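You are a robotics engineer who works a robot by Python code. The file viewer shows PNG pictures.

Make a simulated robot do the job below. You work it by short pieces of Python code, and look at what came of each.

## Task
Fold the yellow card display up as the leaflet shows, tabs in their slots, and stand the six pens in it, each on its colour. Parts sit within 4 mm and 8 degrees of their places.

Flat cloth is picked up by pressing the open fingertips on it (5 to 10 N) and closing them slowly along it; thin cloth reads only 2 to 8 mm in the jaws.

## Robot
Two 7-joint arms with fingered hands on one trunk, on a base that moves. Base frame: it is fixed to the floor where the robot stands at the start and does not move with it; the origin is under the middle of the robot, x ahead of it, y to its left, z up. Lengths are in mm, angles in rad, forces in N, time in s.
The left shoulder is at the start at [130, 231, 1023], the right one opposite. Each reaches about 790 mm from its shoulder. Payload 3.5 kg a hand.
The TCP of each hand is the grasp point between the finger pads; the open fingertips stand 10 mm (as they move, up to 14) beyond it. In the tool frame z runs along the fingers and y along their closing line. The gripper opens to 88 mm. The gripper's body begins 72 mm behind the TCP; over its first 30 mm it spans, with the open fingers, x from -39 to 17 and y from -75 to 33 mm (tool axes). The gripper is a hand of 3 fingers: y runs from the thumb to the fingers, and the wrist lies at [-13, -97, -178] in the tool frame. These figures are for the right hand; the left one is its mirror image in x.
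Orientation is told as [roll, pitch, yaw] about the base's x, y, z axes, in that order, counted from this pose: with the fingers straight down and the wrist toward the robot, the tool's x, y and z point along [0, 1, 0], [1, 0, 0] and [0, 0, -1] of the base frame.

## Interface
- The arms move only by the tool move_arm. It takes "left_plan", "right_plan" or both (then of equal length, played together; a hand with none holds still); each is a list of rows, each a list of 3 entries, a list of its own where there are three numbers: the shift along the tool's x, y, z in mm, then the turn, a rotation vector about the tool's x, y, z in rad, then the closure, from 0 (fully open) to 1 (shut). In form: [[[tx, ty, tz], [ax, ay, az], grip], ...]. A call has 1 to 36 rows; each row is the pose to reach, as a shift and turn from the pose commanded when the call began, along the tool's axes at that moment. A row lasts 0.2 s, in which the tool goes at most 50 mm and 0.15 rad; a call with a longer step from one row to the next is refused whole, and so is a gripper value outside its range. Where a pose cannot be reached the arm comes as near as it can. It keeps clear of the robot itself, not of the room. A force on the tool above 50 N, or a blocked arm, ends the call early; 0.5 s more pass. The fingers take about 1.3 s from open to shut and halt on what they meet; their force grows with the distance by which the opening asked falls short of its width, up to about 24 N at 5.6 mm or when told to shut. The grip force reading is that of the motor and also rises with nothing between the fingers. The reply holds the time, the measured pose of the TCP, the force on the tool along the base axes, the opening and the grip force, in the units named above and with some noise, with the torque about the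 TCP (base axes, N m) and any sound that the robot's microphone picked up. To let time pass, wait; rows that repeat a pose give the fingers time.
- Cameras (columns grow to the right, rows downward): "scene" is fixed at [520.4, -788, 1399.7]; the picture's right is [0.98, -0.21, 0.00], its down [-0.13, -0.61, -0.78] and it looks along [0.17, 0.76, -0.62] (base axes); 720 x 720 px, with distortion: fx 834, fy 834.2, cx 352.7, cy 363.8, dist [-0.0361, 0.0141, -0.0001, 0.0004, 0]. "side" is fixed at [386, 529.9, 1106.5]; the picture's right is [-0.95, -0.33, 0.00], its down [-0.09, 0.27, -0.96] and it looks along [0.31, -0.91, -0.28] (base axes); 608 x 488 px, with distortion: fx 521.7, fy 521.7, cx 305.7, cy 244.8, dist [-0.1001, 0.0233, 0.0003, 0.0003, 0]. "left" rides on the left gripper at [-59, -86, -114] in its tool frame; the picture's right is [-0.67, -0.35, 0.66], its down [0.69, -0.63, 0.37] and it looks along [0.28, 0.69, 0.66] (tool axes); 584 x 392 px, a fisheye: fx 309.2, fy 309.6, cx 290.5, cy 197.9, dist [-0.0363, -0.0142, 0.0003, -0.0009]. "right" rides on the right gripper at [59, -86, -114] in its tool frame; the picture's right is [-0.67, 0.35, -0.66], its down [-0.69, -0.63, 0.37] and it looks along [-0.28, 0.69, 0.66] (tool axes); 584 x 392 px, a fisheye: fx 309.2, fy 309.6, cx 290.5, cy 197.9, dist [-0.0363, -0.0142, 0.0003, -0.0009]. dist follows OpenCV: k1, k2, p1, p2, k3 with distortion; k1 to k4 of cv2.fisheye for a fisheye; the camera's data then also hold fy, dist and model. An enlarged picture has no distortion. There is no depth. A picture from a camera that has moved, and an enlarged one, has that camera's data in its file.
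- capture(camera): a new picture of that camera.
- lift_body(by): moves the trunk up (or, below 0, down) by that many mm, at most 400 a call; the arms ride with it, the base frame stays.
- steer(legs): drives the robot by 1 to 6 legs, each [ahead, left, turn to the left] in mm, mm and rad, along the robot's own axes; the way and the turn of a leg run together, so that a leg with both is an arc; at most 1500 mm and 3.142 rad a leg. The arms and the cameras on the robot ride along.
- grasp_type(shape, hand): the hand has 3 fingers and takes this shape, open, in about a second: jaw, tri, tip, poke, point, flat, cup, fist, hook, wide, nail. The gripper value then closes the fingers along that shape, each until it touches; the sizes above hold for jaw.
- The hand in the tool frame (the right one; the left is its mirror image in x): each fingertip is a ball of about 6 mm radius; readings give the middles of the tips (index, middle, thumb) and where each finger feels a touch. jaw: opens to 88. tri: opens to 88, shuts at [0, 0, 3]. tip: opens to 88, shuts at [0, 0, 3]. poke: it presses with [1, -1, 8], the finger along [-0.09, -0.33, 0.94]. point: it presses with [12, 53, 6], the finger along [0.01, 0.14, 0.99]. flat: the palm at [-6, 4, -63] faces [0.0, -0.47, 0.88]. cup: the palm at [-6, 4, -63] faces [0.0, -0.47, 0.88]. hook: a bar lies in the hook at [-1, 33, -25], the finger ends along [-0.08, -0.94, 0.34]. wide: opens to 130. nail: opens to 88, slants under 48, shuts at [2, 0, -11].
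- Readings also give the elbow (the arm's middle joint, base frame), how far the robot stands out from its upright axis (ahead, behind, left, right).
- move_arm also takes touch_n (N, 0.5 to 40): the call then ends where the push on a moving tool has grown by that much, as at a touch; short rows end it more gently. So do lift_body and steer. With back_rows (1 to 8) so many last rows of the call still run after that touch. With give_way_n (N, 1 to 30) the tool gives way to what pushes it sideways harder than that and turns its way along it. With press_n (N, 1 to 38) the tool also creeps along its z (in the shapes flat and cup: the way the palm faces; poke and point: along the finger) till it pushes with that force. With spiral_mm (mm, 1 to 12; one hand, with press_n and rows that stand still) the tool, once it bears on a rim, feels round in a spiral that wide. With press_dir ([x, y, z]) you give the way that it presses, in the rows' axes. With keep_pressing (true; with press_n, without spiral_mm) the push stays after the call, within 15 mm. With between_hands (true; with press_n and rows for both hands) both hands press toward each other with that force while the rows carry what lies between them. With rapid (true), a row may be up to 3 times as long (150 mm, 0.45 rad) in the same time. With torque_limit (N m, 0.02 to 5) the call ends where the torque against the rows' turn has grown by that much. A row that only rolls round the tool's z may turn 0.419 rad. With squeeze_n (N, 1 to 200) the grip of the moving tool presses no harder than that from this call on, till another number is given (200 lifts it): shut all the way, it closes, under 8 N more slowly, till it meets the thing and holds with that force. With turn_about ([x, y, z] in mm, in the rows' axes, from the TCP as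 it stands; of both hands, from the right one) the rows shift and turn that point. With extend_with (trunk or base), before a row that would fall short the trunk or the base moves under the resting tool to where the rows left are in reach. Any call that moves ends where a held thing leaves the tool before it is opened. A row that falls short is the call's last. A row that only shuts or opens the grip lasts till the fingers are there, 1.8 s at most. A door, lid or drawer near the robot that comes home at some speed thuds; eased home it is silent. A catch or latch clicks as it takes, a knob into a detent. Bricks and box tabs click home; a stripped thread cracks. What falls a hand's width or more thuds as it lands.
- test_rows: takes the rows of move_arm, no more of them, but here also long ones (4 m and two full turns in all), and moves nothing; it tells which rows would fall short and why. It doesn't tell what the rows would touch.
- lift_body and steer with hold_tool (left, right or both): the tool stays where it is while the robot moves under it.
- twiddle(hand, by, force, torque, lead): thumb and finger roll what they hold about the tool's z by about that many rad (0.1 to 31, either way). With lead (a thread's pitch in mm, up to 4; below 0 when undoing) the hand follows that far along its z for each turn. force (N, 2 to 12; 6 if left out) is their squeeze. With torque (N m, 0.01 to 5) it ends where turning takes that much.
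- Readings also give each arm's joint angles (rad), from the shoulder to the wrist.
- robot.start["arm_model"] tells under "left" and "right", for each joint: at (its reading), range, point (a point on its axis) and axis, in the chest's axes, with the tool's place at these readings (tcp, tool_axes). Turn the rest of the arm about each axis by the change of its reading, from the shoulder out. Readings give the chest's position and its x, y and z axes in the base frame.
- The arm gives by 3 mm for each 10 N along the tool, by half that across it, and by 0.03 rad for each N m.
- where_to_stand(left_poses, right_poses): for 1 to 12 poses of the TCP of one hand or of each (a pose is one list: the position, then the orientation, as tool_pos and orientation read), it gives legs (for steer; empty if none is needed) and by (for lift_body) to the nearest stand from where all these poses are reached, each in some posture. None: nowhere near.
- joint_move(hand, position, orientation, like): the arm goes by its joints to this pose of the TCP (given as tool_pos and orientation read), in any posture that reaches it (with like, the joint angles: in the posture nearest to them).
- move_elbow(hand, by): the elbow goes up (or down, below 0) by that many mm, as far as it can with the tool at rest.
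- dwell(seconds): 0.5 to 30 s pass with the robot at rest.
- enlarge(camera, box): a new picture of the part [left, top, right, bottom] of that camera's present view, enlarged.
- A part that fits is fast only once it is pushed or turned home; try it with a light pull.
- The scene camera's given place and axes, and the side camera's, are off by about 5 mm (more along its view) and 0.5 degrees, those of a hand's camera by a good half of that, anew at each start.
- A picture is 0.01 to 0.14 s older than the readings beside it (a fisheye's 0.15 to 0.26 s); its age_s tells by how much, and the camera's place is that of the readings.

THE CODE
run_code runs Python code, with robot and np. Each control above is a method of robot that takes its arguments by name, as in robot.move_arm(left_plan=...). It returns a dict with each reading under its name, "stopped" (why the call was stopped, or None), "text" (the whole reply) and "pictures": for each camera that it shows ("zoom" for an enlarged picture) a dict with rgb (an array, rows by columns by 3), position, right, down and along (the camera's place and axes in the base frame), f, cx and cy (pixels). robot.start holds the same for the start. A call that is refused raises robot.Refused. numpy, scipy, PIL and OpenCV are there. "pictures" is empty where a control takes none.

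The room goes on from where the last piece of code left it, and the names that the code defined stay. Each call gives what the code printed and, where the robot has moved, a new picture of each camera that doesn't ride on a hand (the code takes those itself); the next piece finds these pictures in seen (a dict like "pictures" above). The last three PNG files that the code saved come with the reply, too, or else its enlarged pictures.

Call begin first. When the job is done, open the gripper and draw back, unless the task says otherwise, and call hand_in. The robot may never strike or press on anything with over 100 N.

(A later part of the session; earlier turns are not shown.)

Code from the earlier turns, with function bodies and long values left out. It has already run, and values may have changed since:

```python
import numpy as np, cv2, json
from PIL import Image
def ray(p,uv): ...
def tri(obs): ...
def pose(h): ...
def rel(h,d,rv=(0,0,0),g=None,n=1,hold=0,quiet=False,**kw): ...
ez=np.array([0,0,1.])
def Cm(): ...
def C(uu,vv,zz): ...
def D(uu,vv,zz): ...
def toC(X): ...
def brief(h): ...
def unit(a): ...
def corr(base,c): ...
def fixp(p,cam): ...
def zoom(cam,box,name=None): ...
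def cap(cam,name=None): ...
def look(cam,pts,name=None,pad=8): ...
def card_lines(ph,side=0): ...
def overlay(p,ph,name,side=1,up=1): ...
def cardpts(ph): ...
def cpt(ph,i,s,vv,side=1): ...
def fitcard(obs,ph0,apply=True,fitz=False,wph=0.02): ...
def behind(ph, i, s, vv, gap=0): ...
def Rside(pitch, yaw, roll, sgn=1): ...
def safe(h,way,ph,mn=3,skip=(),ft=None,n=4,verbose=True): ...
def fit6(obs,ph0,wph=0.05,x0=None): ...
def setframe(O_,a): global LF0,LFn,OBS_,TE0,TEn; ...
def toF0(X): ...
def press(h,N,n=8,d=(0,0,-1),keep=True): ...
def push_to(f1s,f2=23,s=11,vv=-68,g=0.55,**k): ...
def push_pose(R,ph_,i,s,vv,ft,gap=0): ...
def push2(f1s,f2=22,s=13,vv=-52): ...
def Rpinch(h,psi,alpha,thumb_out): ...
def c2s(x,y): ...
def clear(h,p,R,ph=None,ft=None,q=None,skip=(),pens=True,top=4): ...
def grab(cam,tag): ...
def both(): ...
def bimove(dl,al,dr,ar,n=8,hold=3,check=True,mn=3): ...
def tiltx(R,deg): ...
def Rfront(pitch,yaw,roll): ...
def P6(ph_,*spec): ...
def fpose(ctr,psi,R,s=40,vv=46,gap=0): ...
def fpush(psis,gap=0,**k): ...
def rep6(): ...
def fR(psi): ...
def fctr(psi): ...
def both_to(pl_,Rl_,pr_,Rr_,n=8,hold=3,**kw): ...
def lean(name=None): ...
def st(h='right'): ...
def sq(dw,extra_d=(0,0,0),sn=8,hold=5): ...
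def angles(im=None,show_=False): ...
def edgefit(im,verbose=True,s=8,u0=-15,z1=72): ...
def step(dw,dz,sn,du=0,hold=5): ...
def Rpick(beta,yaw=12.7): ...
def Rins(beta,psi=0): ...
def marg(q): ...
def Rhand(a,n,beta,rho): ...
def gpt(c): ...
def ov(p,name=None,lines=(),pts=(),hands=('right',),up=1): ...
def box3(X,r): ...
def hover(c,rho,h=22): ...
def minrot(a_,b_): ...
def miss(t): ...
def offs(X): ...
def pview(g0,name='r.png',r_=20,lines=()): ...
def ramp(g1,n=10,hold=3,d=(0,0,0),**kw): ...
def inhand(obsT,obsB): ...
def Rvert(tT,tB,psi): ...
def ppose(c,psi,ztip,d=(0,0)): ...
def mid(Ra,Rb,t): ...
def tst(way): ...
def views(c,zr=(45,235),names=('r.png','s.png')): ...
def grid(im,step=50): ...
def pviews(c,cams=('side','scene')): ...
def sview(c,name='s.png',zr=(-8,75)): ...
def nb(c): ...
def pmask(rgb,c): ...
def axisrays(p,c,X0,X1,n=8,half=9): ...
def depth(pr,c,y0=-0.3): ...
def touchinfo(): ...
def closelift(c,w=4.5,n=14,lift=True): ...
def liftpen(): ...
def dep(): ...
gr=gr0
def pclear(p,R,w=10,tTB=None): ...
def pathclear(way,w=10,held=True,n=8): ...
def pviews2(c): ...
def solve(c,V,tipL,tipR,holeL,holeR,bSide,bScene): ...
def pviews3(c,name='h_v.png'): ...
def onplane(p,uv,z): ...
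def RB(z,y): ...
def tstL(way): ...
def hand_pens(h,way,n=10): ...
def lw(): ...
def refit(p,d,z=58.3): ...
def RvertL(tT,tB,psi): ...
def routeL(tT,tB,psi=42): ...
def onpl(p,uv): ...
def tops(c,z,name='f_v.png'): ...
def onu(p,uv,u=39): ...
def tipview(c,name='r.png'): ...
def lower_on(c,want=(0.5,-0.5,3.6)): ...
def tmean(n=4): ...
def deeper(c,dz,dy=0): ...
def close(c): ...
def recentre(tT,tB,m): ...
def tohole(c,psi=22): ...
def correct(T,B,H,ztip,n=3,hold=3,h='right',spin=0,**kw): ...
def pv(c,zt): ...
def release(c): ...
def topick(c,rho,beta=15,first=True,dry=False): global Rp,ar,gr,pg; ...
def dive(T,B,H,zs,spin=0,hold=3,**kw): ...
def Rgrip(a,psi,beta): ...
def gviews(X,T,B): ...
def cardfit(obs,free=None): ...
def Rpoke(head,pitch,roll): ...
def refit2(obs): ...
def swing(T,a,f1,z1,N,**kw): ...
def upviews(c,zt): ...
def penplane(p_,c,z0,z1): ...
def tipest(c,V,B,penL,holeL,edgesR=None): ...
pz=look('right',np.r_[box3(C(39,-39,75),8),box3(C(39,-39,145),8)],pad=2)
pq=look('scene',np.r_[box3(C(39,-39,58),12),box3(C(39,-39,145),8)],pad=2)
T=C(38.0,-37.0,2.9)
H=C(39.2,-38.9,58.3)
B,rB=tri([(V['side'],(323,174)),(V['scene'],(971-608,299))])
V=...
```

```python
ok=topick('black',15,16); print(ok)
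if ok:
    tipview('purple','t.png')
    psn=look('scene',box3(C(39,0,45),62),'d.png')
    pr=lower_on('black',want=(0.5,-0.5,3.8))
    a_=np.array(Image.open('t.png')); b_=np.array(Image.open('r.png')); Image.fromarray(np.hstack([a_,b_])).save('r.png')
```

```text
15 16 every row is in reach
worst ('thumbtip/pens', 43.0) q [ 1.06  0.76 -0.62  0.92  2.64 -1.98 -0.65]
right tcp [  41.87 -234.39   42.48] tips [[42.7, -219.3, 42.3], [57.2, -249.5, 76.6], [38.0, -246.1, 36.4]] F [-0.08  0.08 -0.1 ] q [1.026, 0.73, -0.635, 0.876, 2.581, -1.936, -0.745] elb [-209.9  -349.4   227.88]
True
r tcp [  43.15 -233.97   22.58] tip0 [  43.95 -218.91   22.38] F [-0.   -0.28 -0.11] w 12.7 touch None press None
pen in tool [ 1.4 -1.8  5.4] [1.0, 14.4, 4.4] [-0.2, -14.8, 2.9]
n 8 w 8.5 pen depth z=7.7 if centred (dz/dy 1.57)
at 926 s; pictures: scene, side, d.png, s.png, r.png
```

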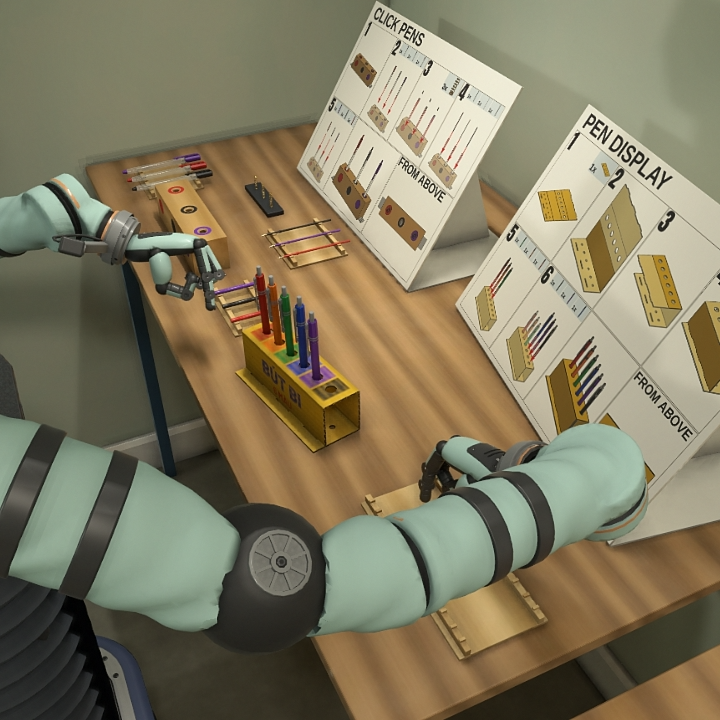

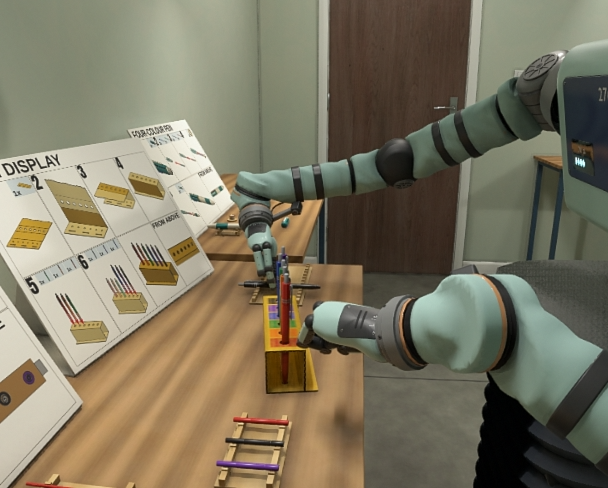

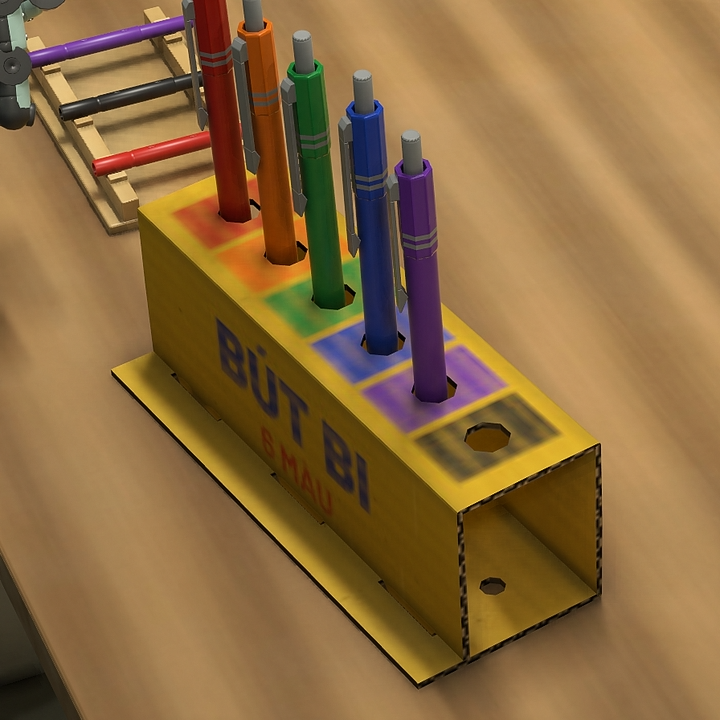

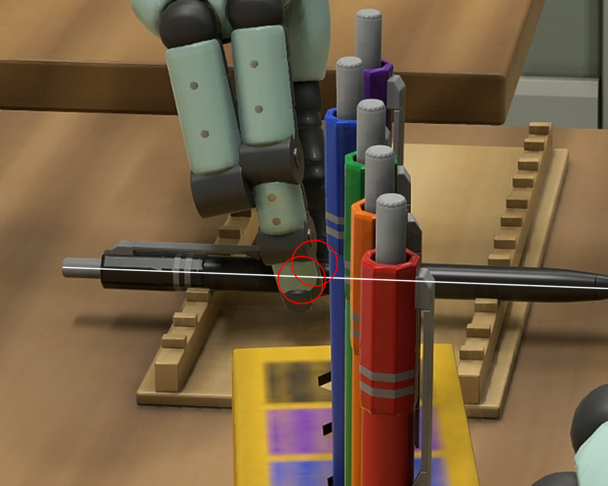

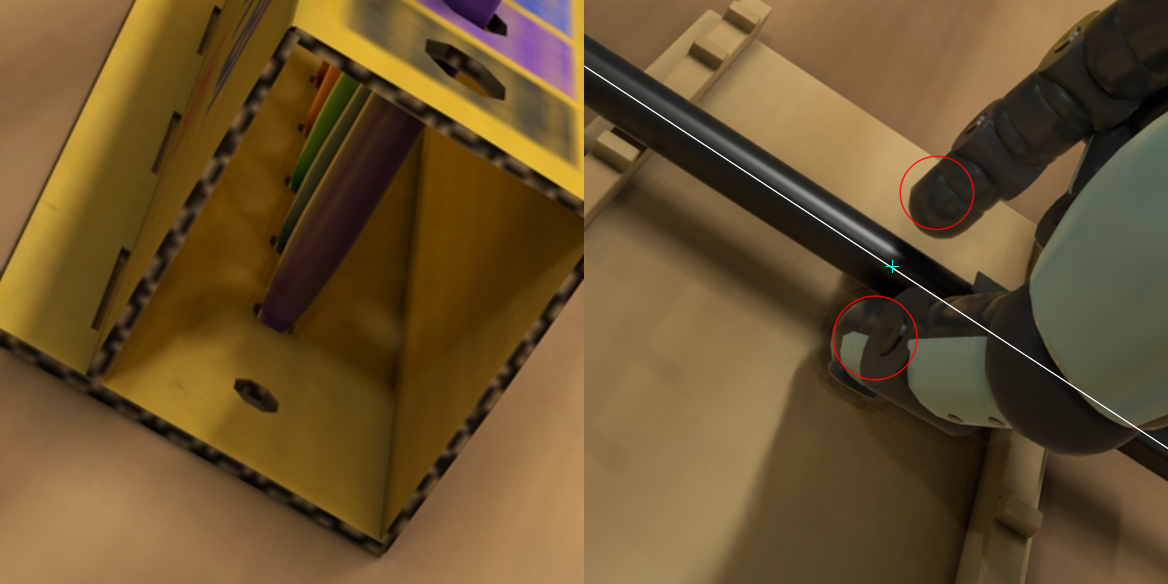

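```python
deeper('black',1.7,-1.4)
p,R=pose('right'); o_=offs(gr)
if abs(o_[2]-3.7)>0.6 or abs(o_[1]+0.2)>1.0: deeper('black',o_[2]-3.7,o_[1]+0.2)
m=close('black')
```

```text
> stopped in row 4 (right hand): the force on the tool changed by as much as was asked; the commanded pose now lies on the row's line, as far along as the tool got
pen in tool [ 1.9 -0.3  4.1]
n 7 w 8.4 pen depth z=4.5 if centred (dz/dy 1.51)
t 931.2 gf 3.4 r tcp [  43.06 -234.92   20.78] tip0 [  42.85 -224.24   20.41] F [-0.07  0.05 -0.03] w 7.3 touch [[1.0, 3.9, 3.8], None, [-0.3, -4.2, 2.1]] press None
    [1.4, 10.0, 3.5] [0.4, -8.6, 2.4]
touch mean [[1.0, 4.9, 2.8], [-0.0, -4.3, 1.9]] z 2.38 sep 9.2 balls [1.4, 10.0, 3.5] [0.4, -8.6, 2.4] w 7.3 gf 3.0
n 7 w 8.4 pen depth z=4.3 if centred (dz/dy 1.52)
at 933 s; pictures: scene, side, r.png
```

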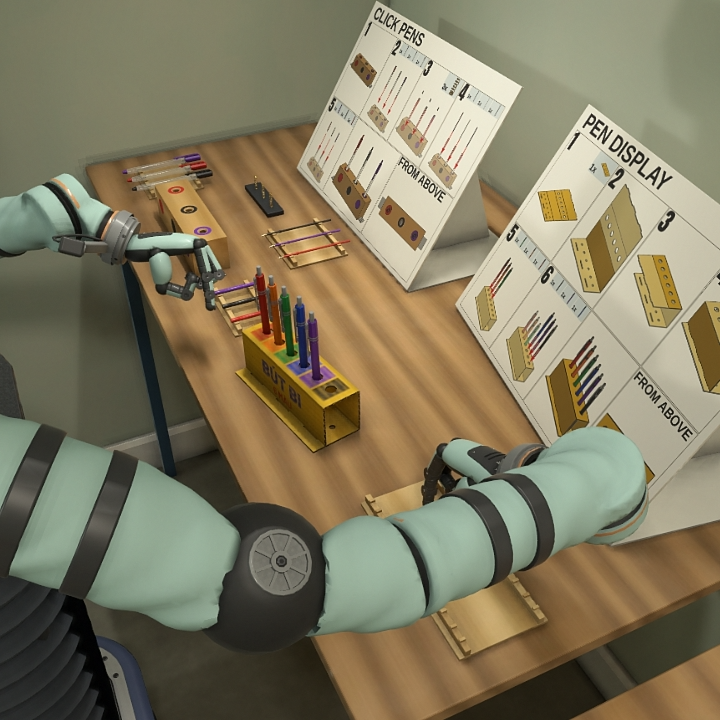

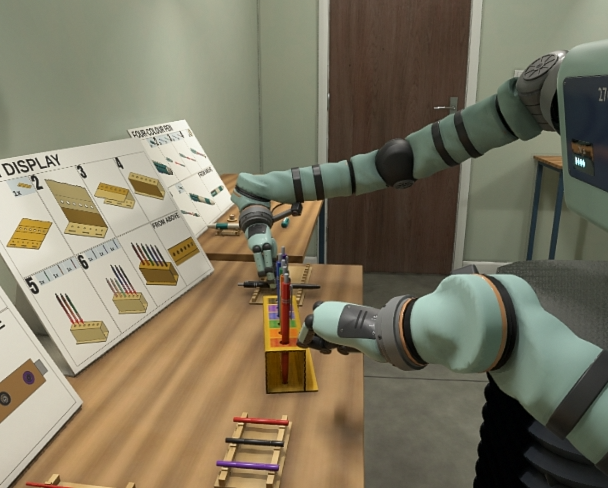

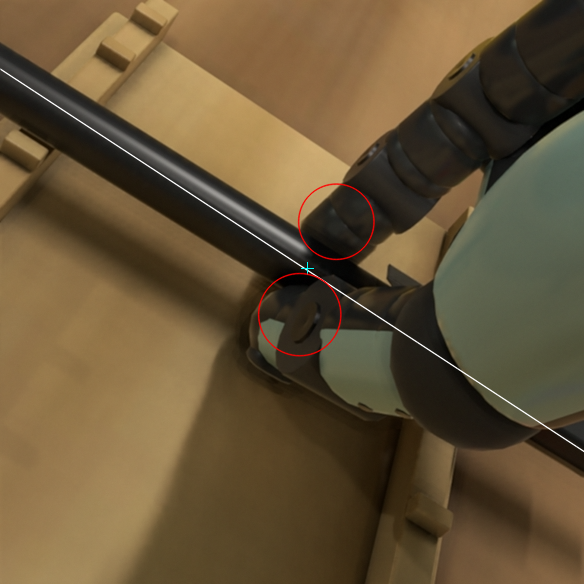

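```python
pr,ps=liftpen(); m=tmean(5)
```

```text
r tcp [  40.64 -234.95   55.18] tip0 [  40.43 -224.27   54.81] F [ 0.15 -0.04 -0.23] w 7.3 touch [[1.2, 5.3, 3.2], None, [-0.1, -3.8, 1.7]] press None
2.9
pred [[ 75. 131.]
 [548. 441.]] [[562. 258.]
 [ 44. 240.]]
touch mean [[1.0, 4.9, 3.2], [-0.2, -4.0, 1.8]] z 2.52 sep 8.9 balls [1.4, 10.0, 3.5] [0.4, -8.6, 2.4] w 7.3 gf 2.5
at 939 s; pictures: scene, side, r.png, s.png
```

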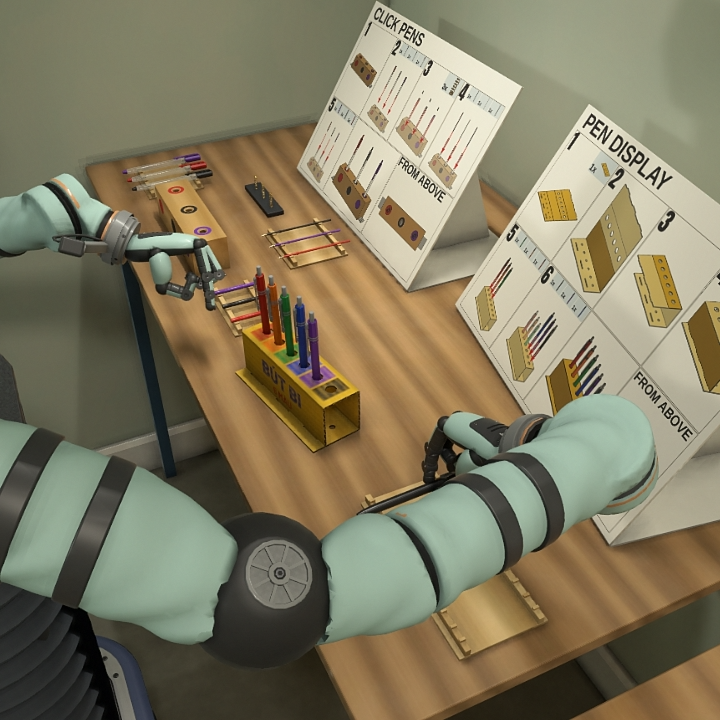

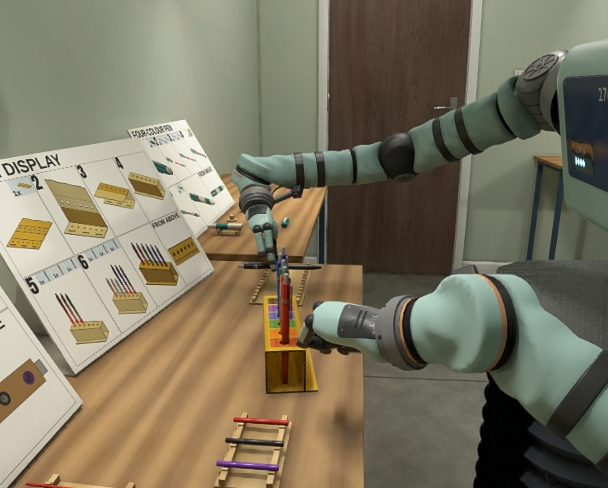

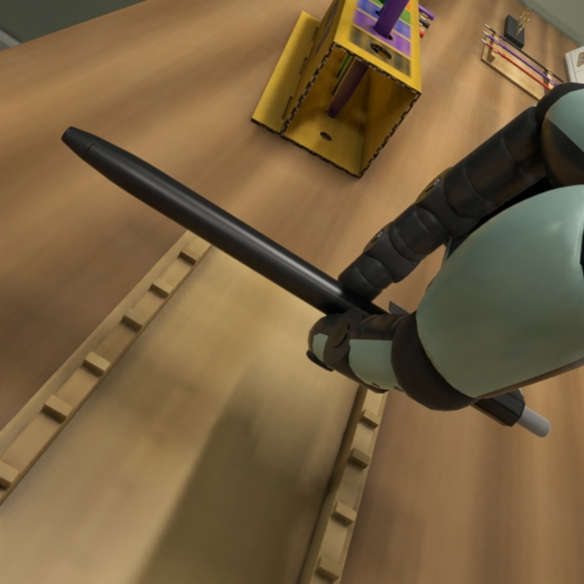

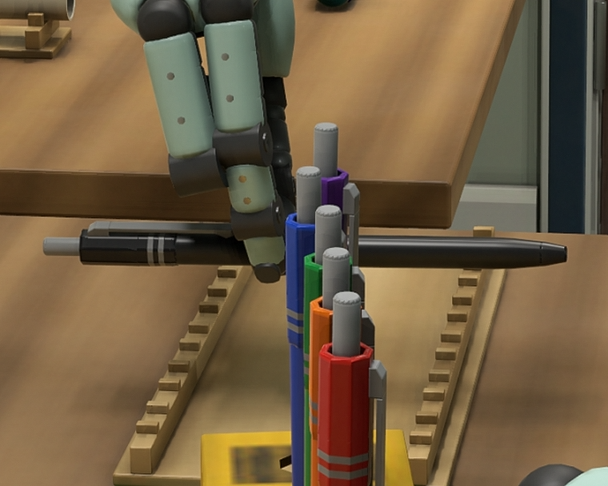

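```python
tT,tB=inhand([(pr,(66,134)),(ps,(567,255))],[(pr,(546,430)),(ps,(44,246))]); tT,tB=recentre(tT,tB,m)
ok=tohole('black',psi=22); print(ok)
if ok: V=pviews2('black')
```

```text
tip [78.5 -2.7 24.1] [0.2, 0.2] btn [-63.    3.8 -14. ] [0.3, 0.3] len 146.7 axis [-0.96  0.04 -0.26]
worst ('thumbtip/pens', 30.0) q [ 0.43  0.31 -0.11  1.99  1.73 -1.31 -1.78]
every row is in reach (np.float64(12.8), 'purple', 'button', [0.0, 11.0, 2.0]) down: (np.float64(4.6), 'purple', 'clip', [2.0, 20.0, -6.0])
bottom [('camera/pens', 5.0), ('thumbtip/p2', 16.0), ('indextip/p2', 17.0), ('index/p2', 18.0)]
right tcp [ 38.74 -65.52 158.78] tips [[38.4, -56.5, 157.3], [1.8, -83.9, 177.6], [43.9, -72.7, 157.4]] F [ 0.05  0.2  -0.06] q [0.436, 0.365, -0.157, 1.998, 1.717, -1.236, -1.772] elb [-332.42 -273.29   85.88]
r tcp [ 38.74 -65.52 158.78] tip0 [ 38.37 -56.47 157.33] F [ 0.05  0.2  -0.06] w 7.0 touch [[0.9, 5.0, 3.8], None, [0.3, -4.2, 2.2]] press None
worst ('camera/pens', 4.0) q [ 0.34  0.27 -0.16  1.81  1.77 -1.22 -2.08]
descent safe True
True
hand pics (584, 584, 3) pred tip [279. 227.] [410. 363.]
fixed pics (720, 608, 3) pred btn [316. 161.] [361. 274.]
at 944 s; pictures: scene, side, h_v.png, f_v.png
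```

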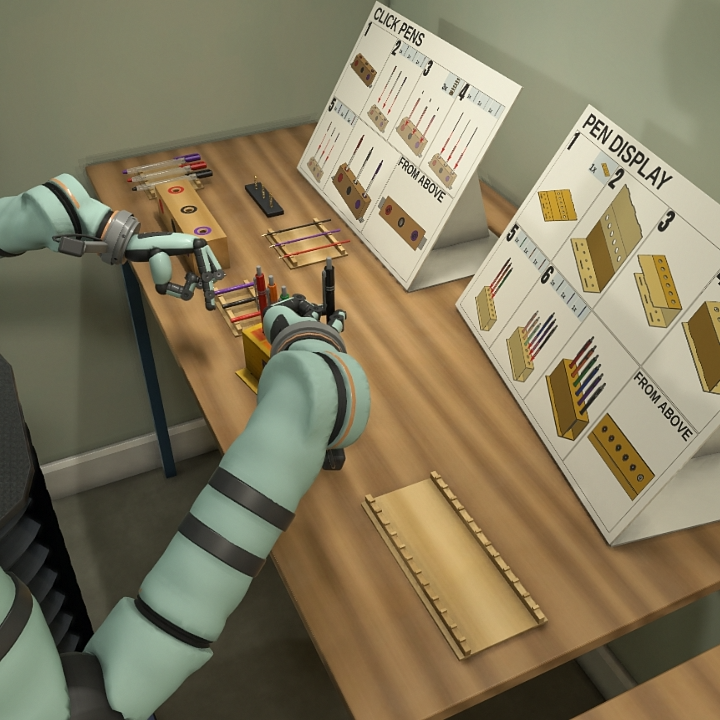

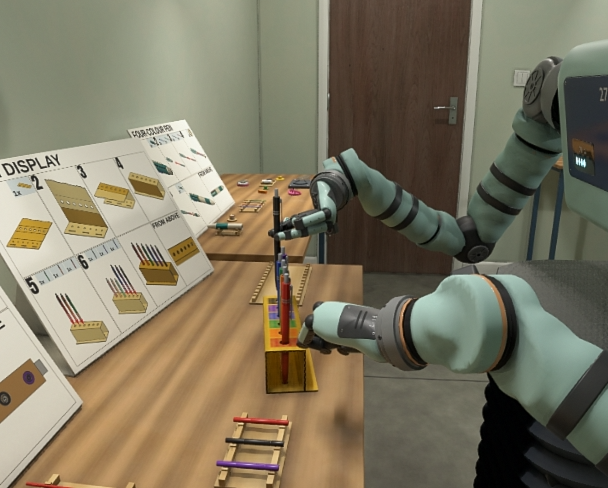

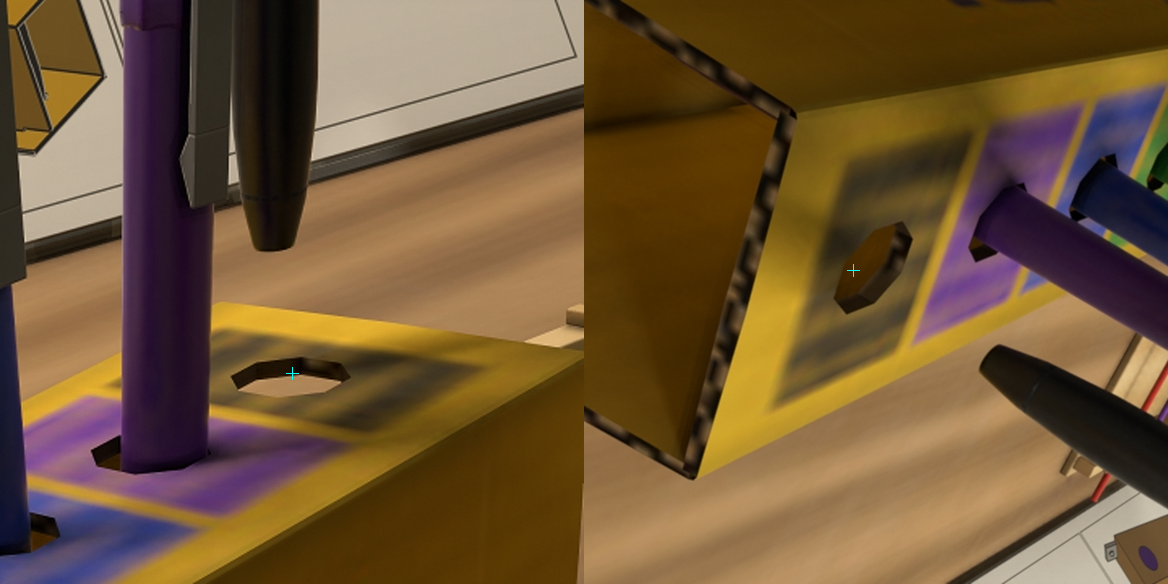

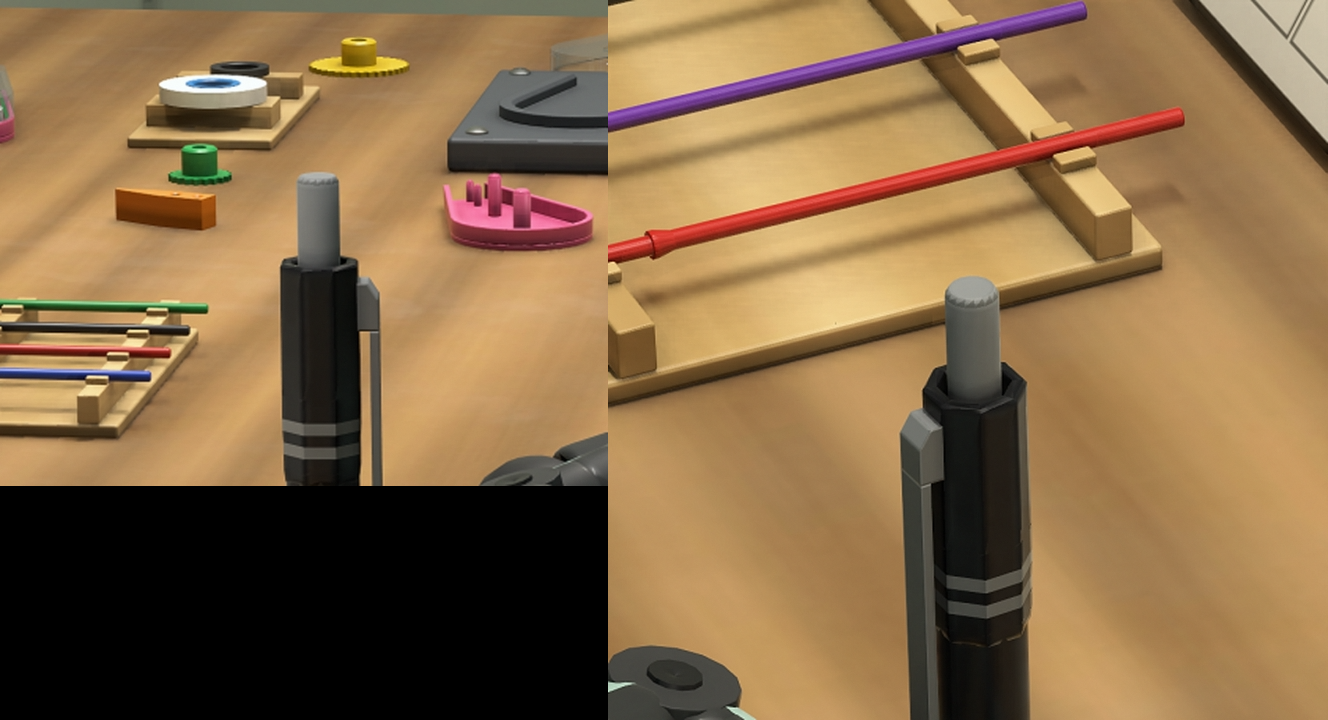

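```python
T,B,H=solve('black',V,(274,247),(990-584,360),(291,377),(873.5-584,268),(319,177),(972-608,290))
r=dive(T,B,H,[71,66,60,54,45,36,27,18,9],hold=3)
V=pv('black',9)
pz=tipview('black'); ov(pz,'r.png',hands=(),pts=[C(39,-65,2.4),C(39,-65,9)])
```

```text
T [ 40.58 -63.18  75.11] [0.7, 0.7] H [ 38.19 -63.1   58.77] [0.5, 0.5] 
T rel [ 41.4  -65.06  74.64] B [ 40.99 -64.56 220.97] [0.3, 0.3] len 146.3
shift [ -2.2  -0.2 -65.6] turn [ 0.2  0.2 -0. ]
r tcp [ 35.85 -65.89  95.48] tip0 [ 35.47 -56.84  94.03] F [-0.24  0.08  0.01] w 7.0 touch [[0.8, 5.2, 2.9], None, [0.2, -4.3, 1.8]] press None
at 946 s; pictures: scene, side, h_v.png, f_v.png, r.png
```

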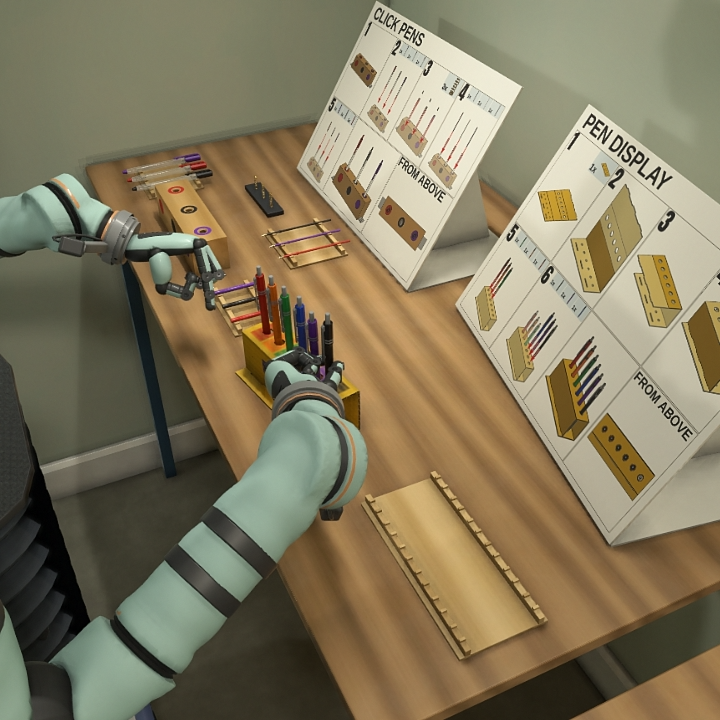

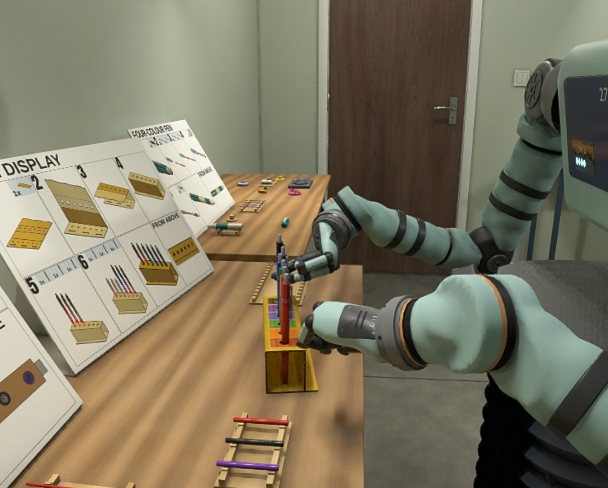

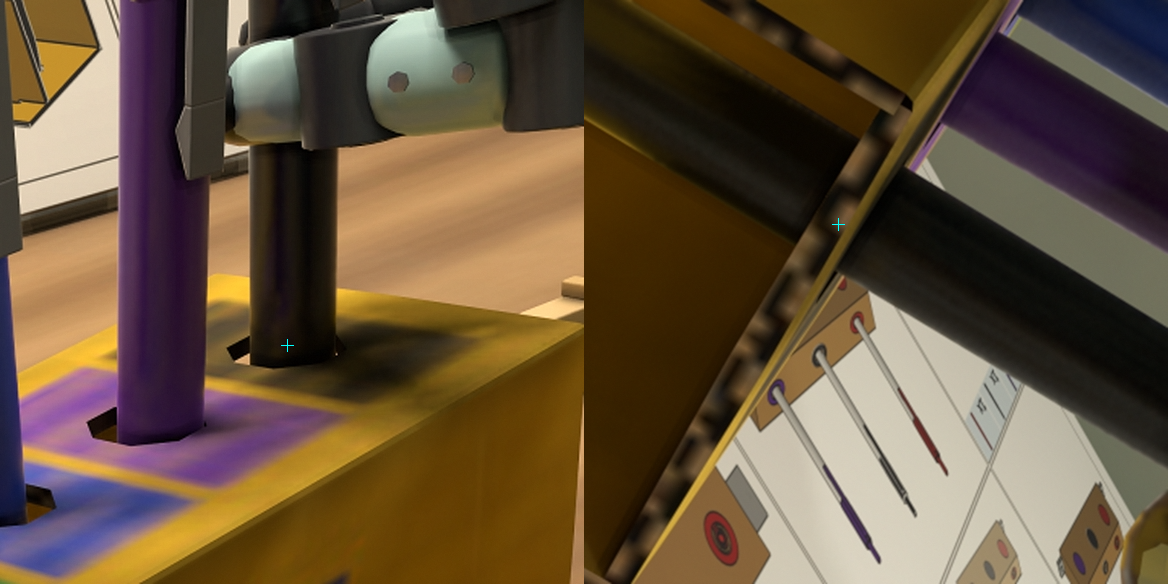

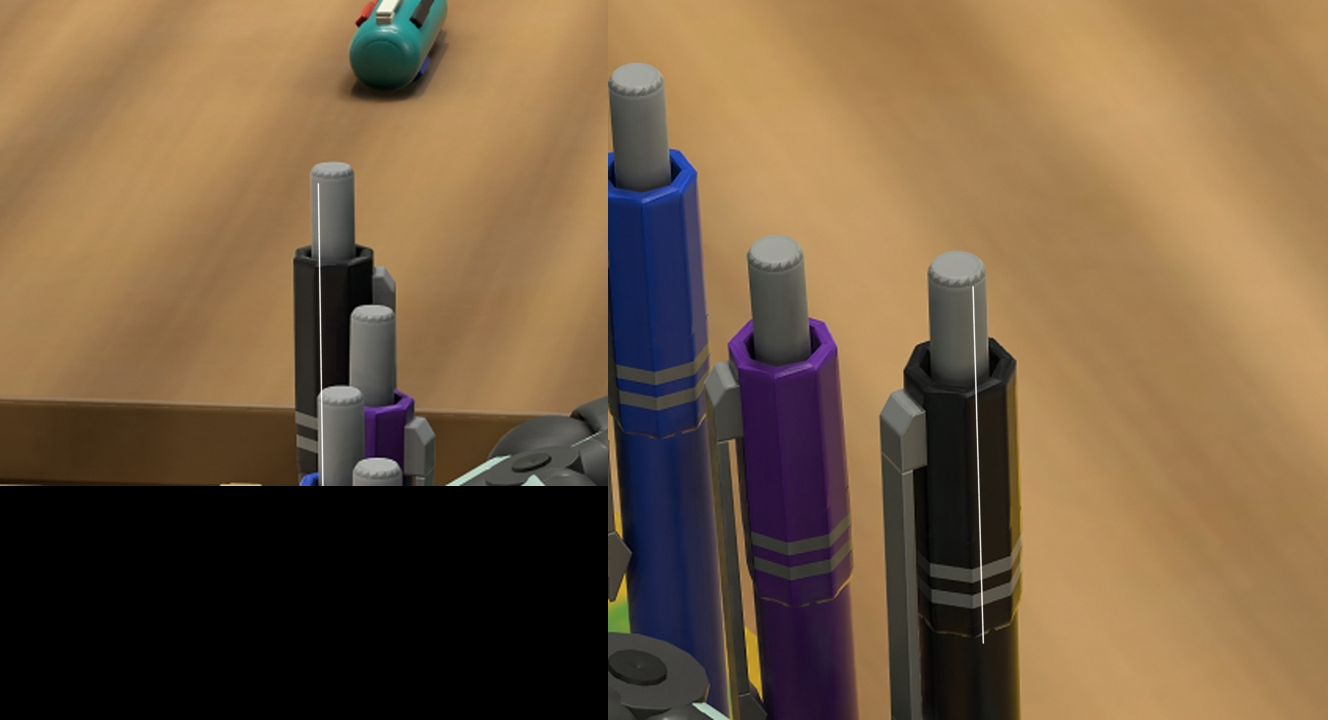

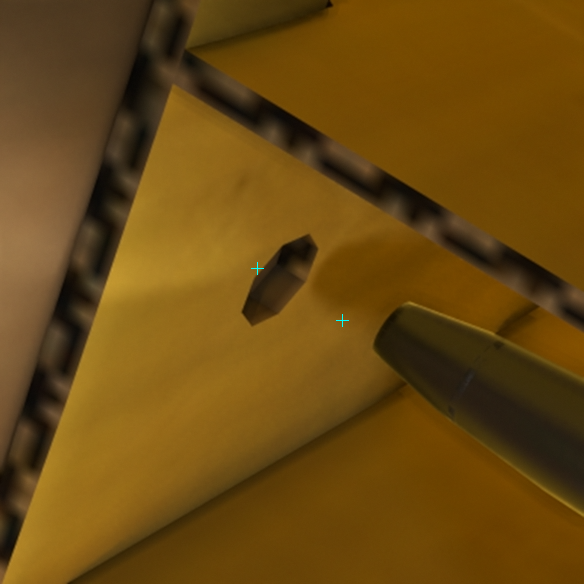

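```python
B,rB=tri([(V['side'],(332,169)),(V['scene'],(957-608,265))]); print('B',toC(B),rB)
Hb=C(39,-65,2.4); oR,dh=ray(pz,(280,279)); _,dt=ray(pz,(393,324)); nR=unit(np.cross(dh,ez)); offR=(dt-dh)@nR*np.linalg.norm(Hb-oR); nRc=(Cm().T@nR)[:2]
oL,dh=ray(V['left'],(287,352)); _,dp=ray(V['left'],(293.5,352)); nL=unit(np.cross(dh,ez)); offH=(dp-dh)@nL*np.linalg.norm(C(39,-65,58)-oL); nLc=(Cm().T@nL)[:2]
offB=nLc@(toC(B)[:2]-[39,-65]); zt=toC(B)[2]-146.3; offL=offH+(offH-offB)*(58.3-zt)/(toC(B)[2]-58.3)
x=np.linalg.solve(np.array([nRc,nLc]),np.array([offR,offL])); print(offR,nRc,offH,offB,offL,nLc,'tip off',x,zt)
T=C(39+x[0],-65+x[1],zt); H=C(39,-65,58.3)
r=dive(T,B,H,[8,5.5,4.5],hold=3)
pz=tipview('black'); ov(pz,'r.png',hands=(),pts=[C(39,-65,2.4),C(39,-65,9)]); V=pv('black',4.5)
```

```text
B [ 37.76 -64.16 157.29] [0.3, 0.3]
-1.4631297649889754 [ 0.82 -0.57] 0.6941301399279751 0.5670688434881376 0.7548571768458033 [-0.83 -0.56] tip off [-1.34  0.64] 10.98947041477328
shift [ 1.3 -0.8 -6.5] turn [ 0.1 -0.  -0. ]
r tcp [ 38.47 -66.38  88.78] tip0 [ 38.09 -57.33  87.33] F [-0.12 -0.15 -0.05] w 7.0 touch [[0.6, 5.1, 3.3], None, [0.2, -3.9, 2.3]] press None
at 947 s; pictures: scene, side, r.png, h_v.png, f_v.png
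```

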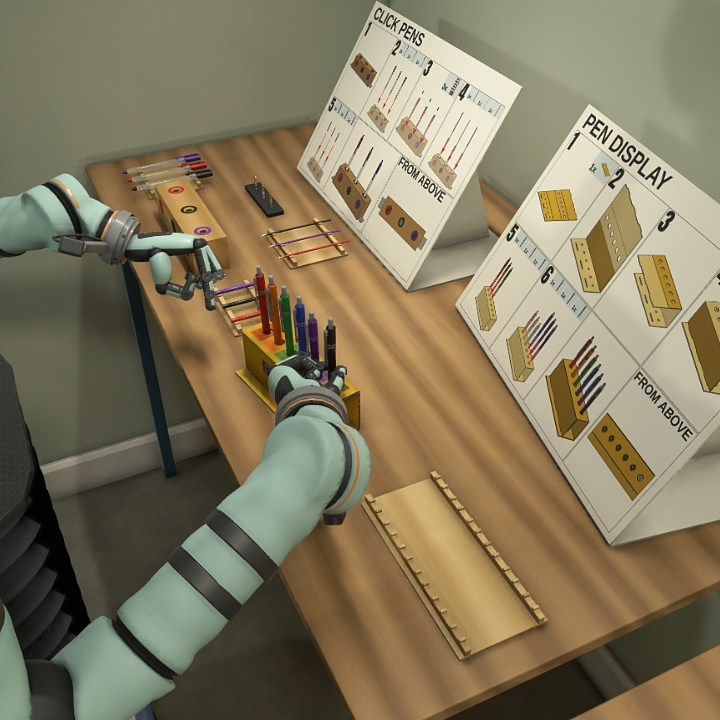

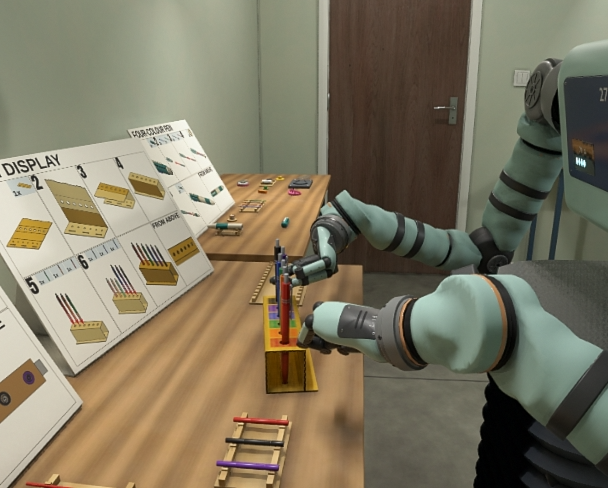

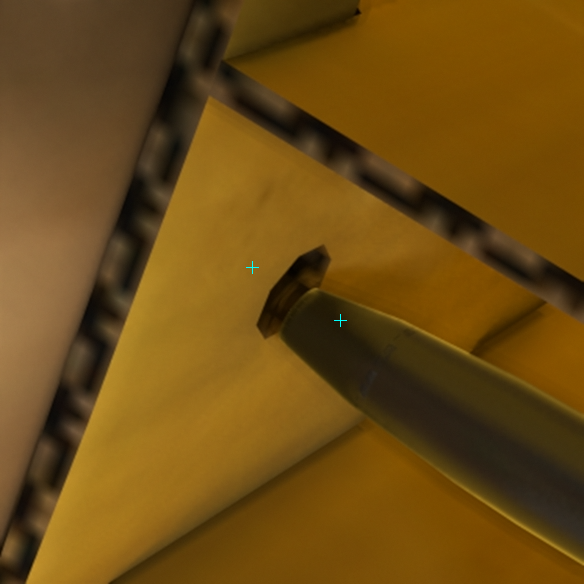

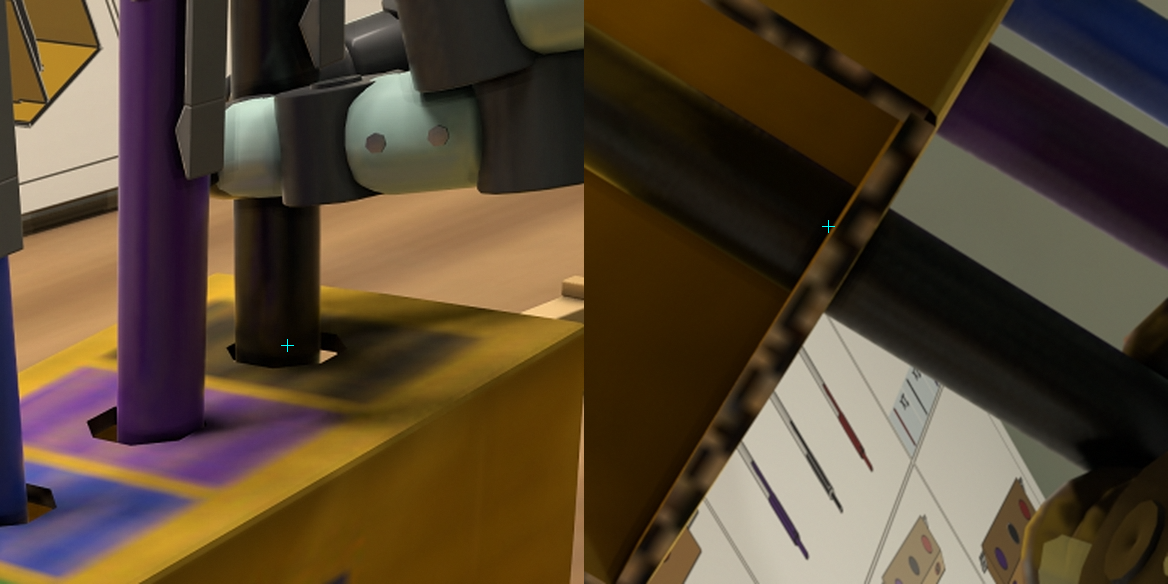

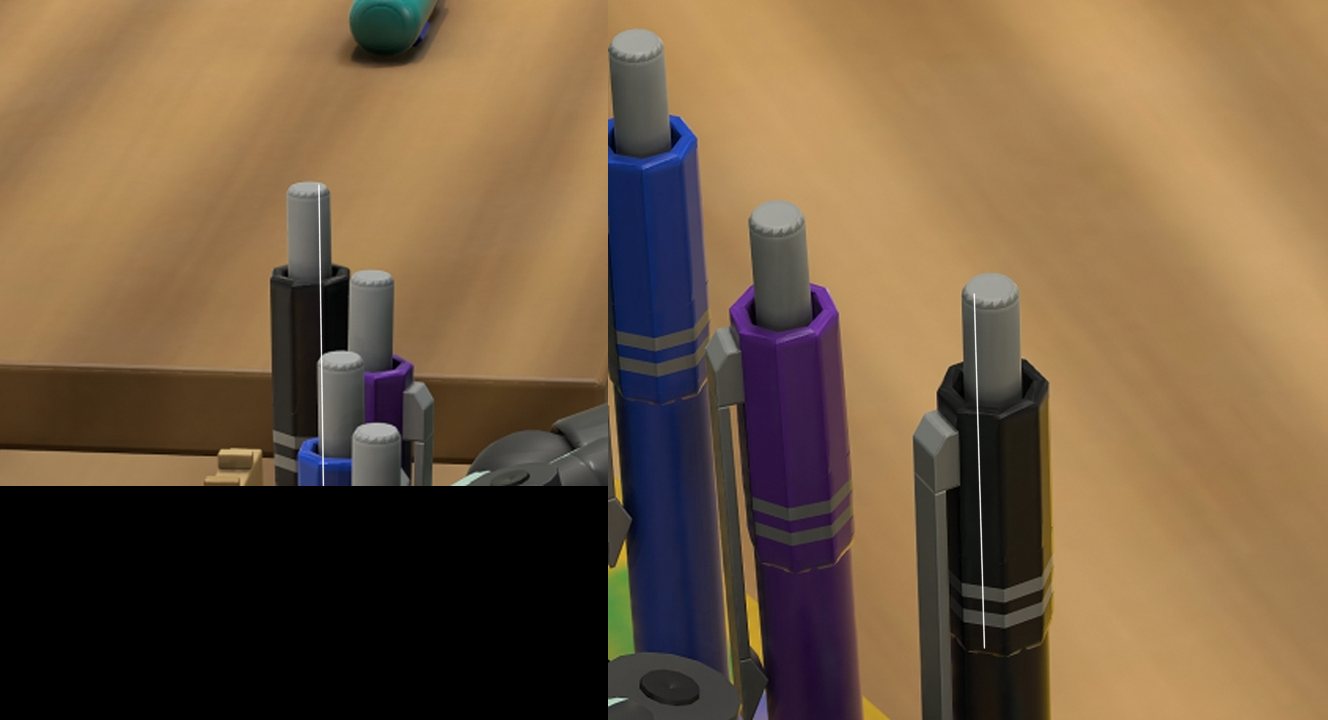

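```python
r=rel('right',D(-1.0,0,0),n=2,hold=3,quiet=True); brief('right')
pz=tipview('black'); ov(pz,'r.png',hands=(),pts=[C(39,-65,2.4),C(39,-65,9)]); V=pv('black',4.5)
```

```text
r tcp [ 37.31 -65.55  88.98] tip0 [ 36.93 -56.5   87.53] F [ 0.25 -0.05 -0.25] w 7.0 touch [[0.2, 4.9, 2.5], None, [-0.1, -3.8, 1.9]] press None
at 949 s; pictures: scene, side, r.png, h_v.png, f_v.png
```

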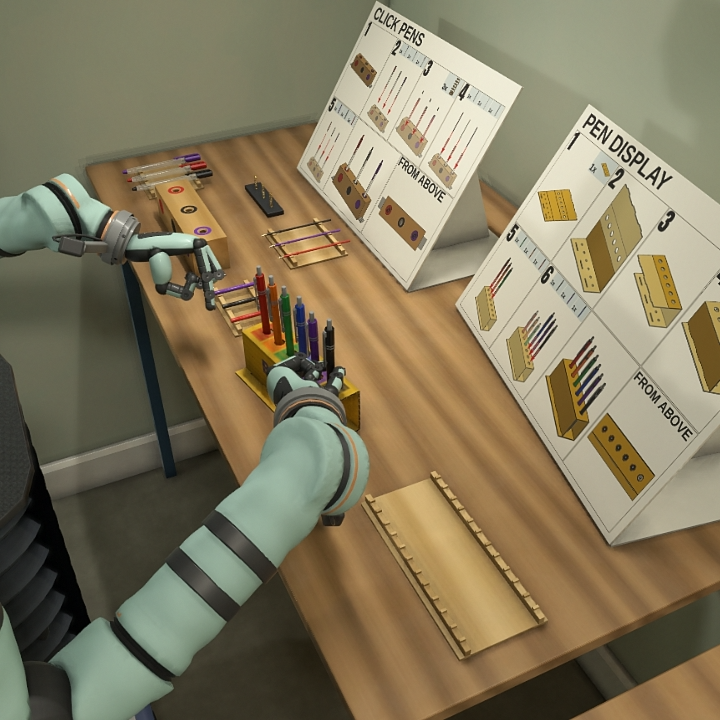

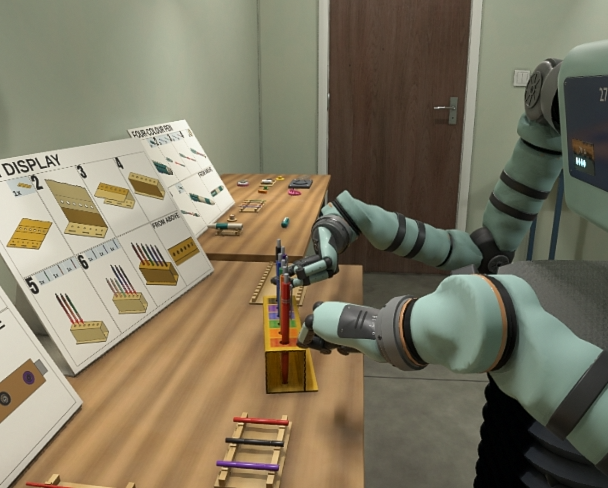

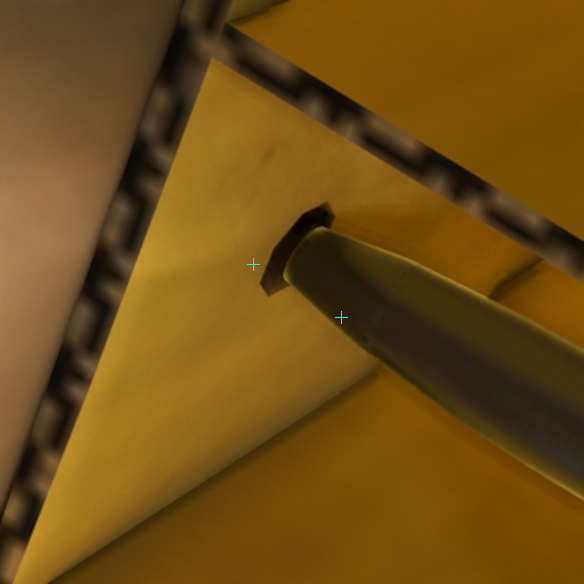

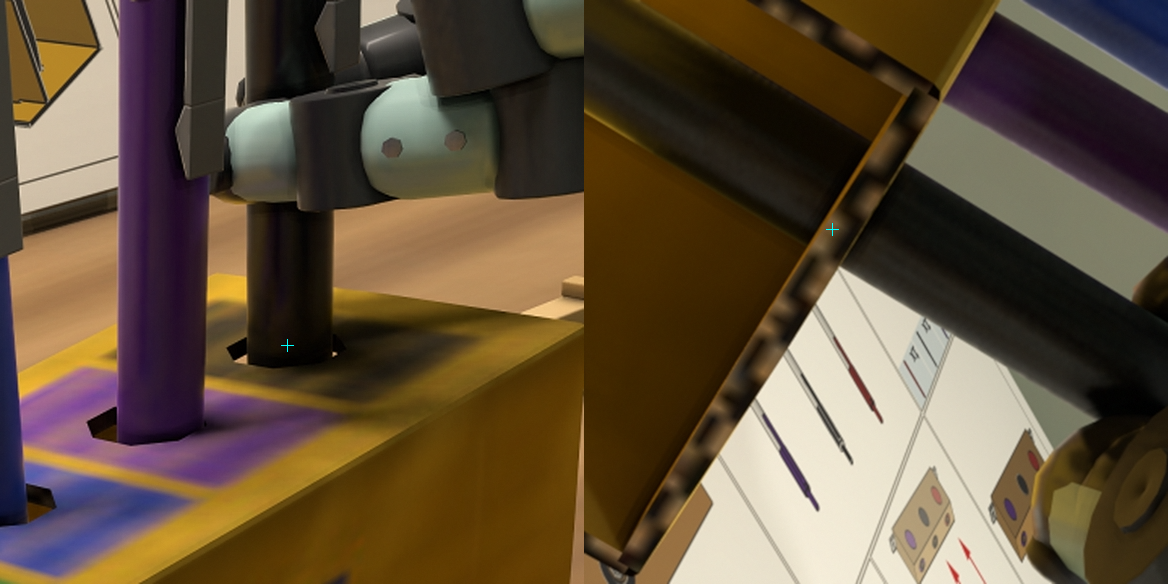

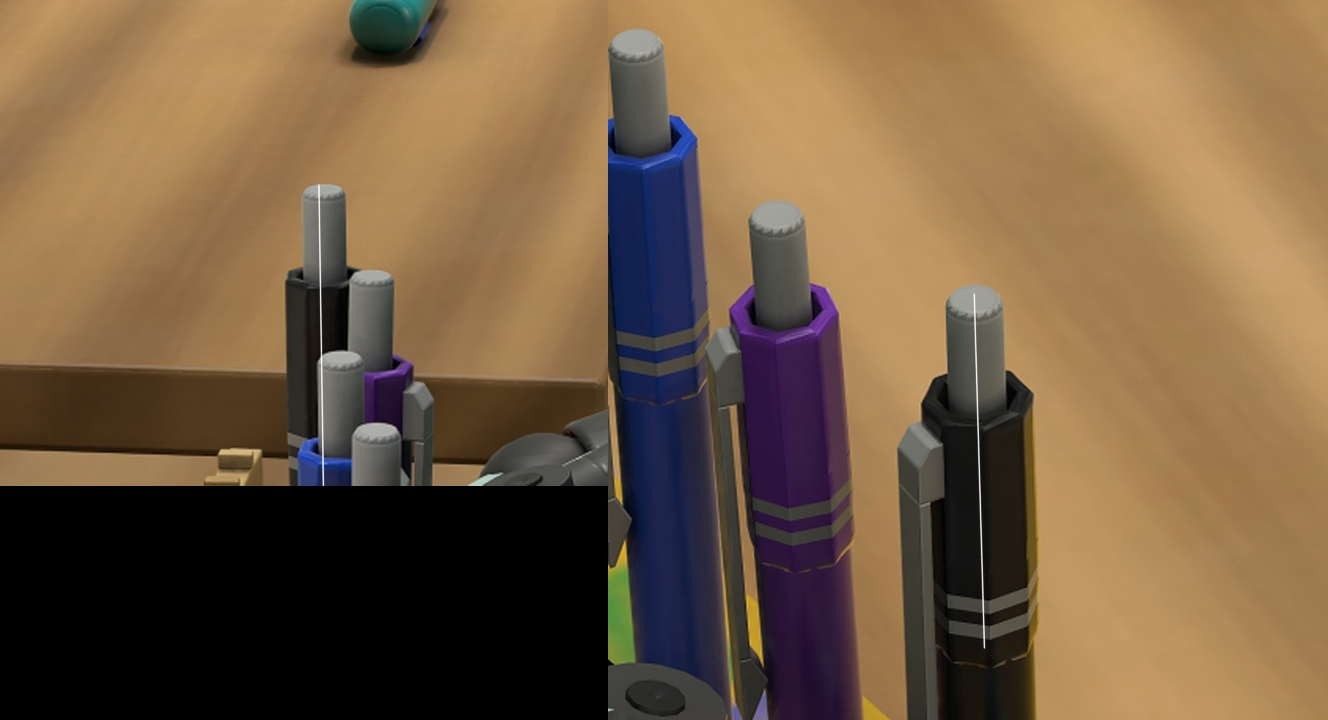

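```python
r=rel('right',(0,0,-4.2),n=4,hold=2,touch_n=1.2,quiet=True); brief('right')
pz=tipview('black'); V=pv('black',0.4)
```

```text
r tcp [ 36.09 -67.08  85.68] tip0 [ 35.2  -57.08  84.94] F [ 0.2  -0.05  0.45] w 7.0 touch [[0.6, 4.9, 3.2], None, [0.2, -3.4, 2.2]] press None
at 950 s; pictures: scene, side, r.png, h_v.png, f_v.png
```

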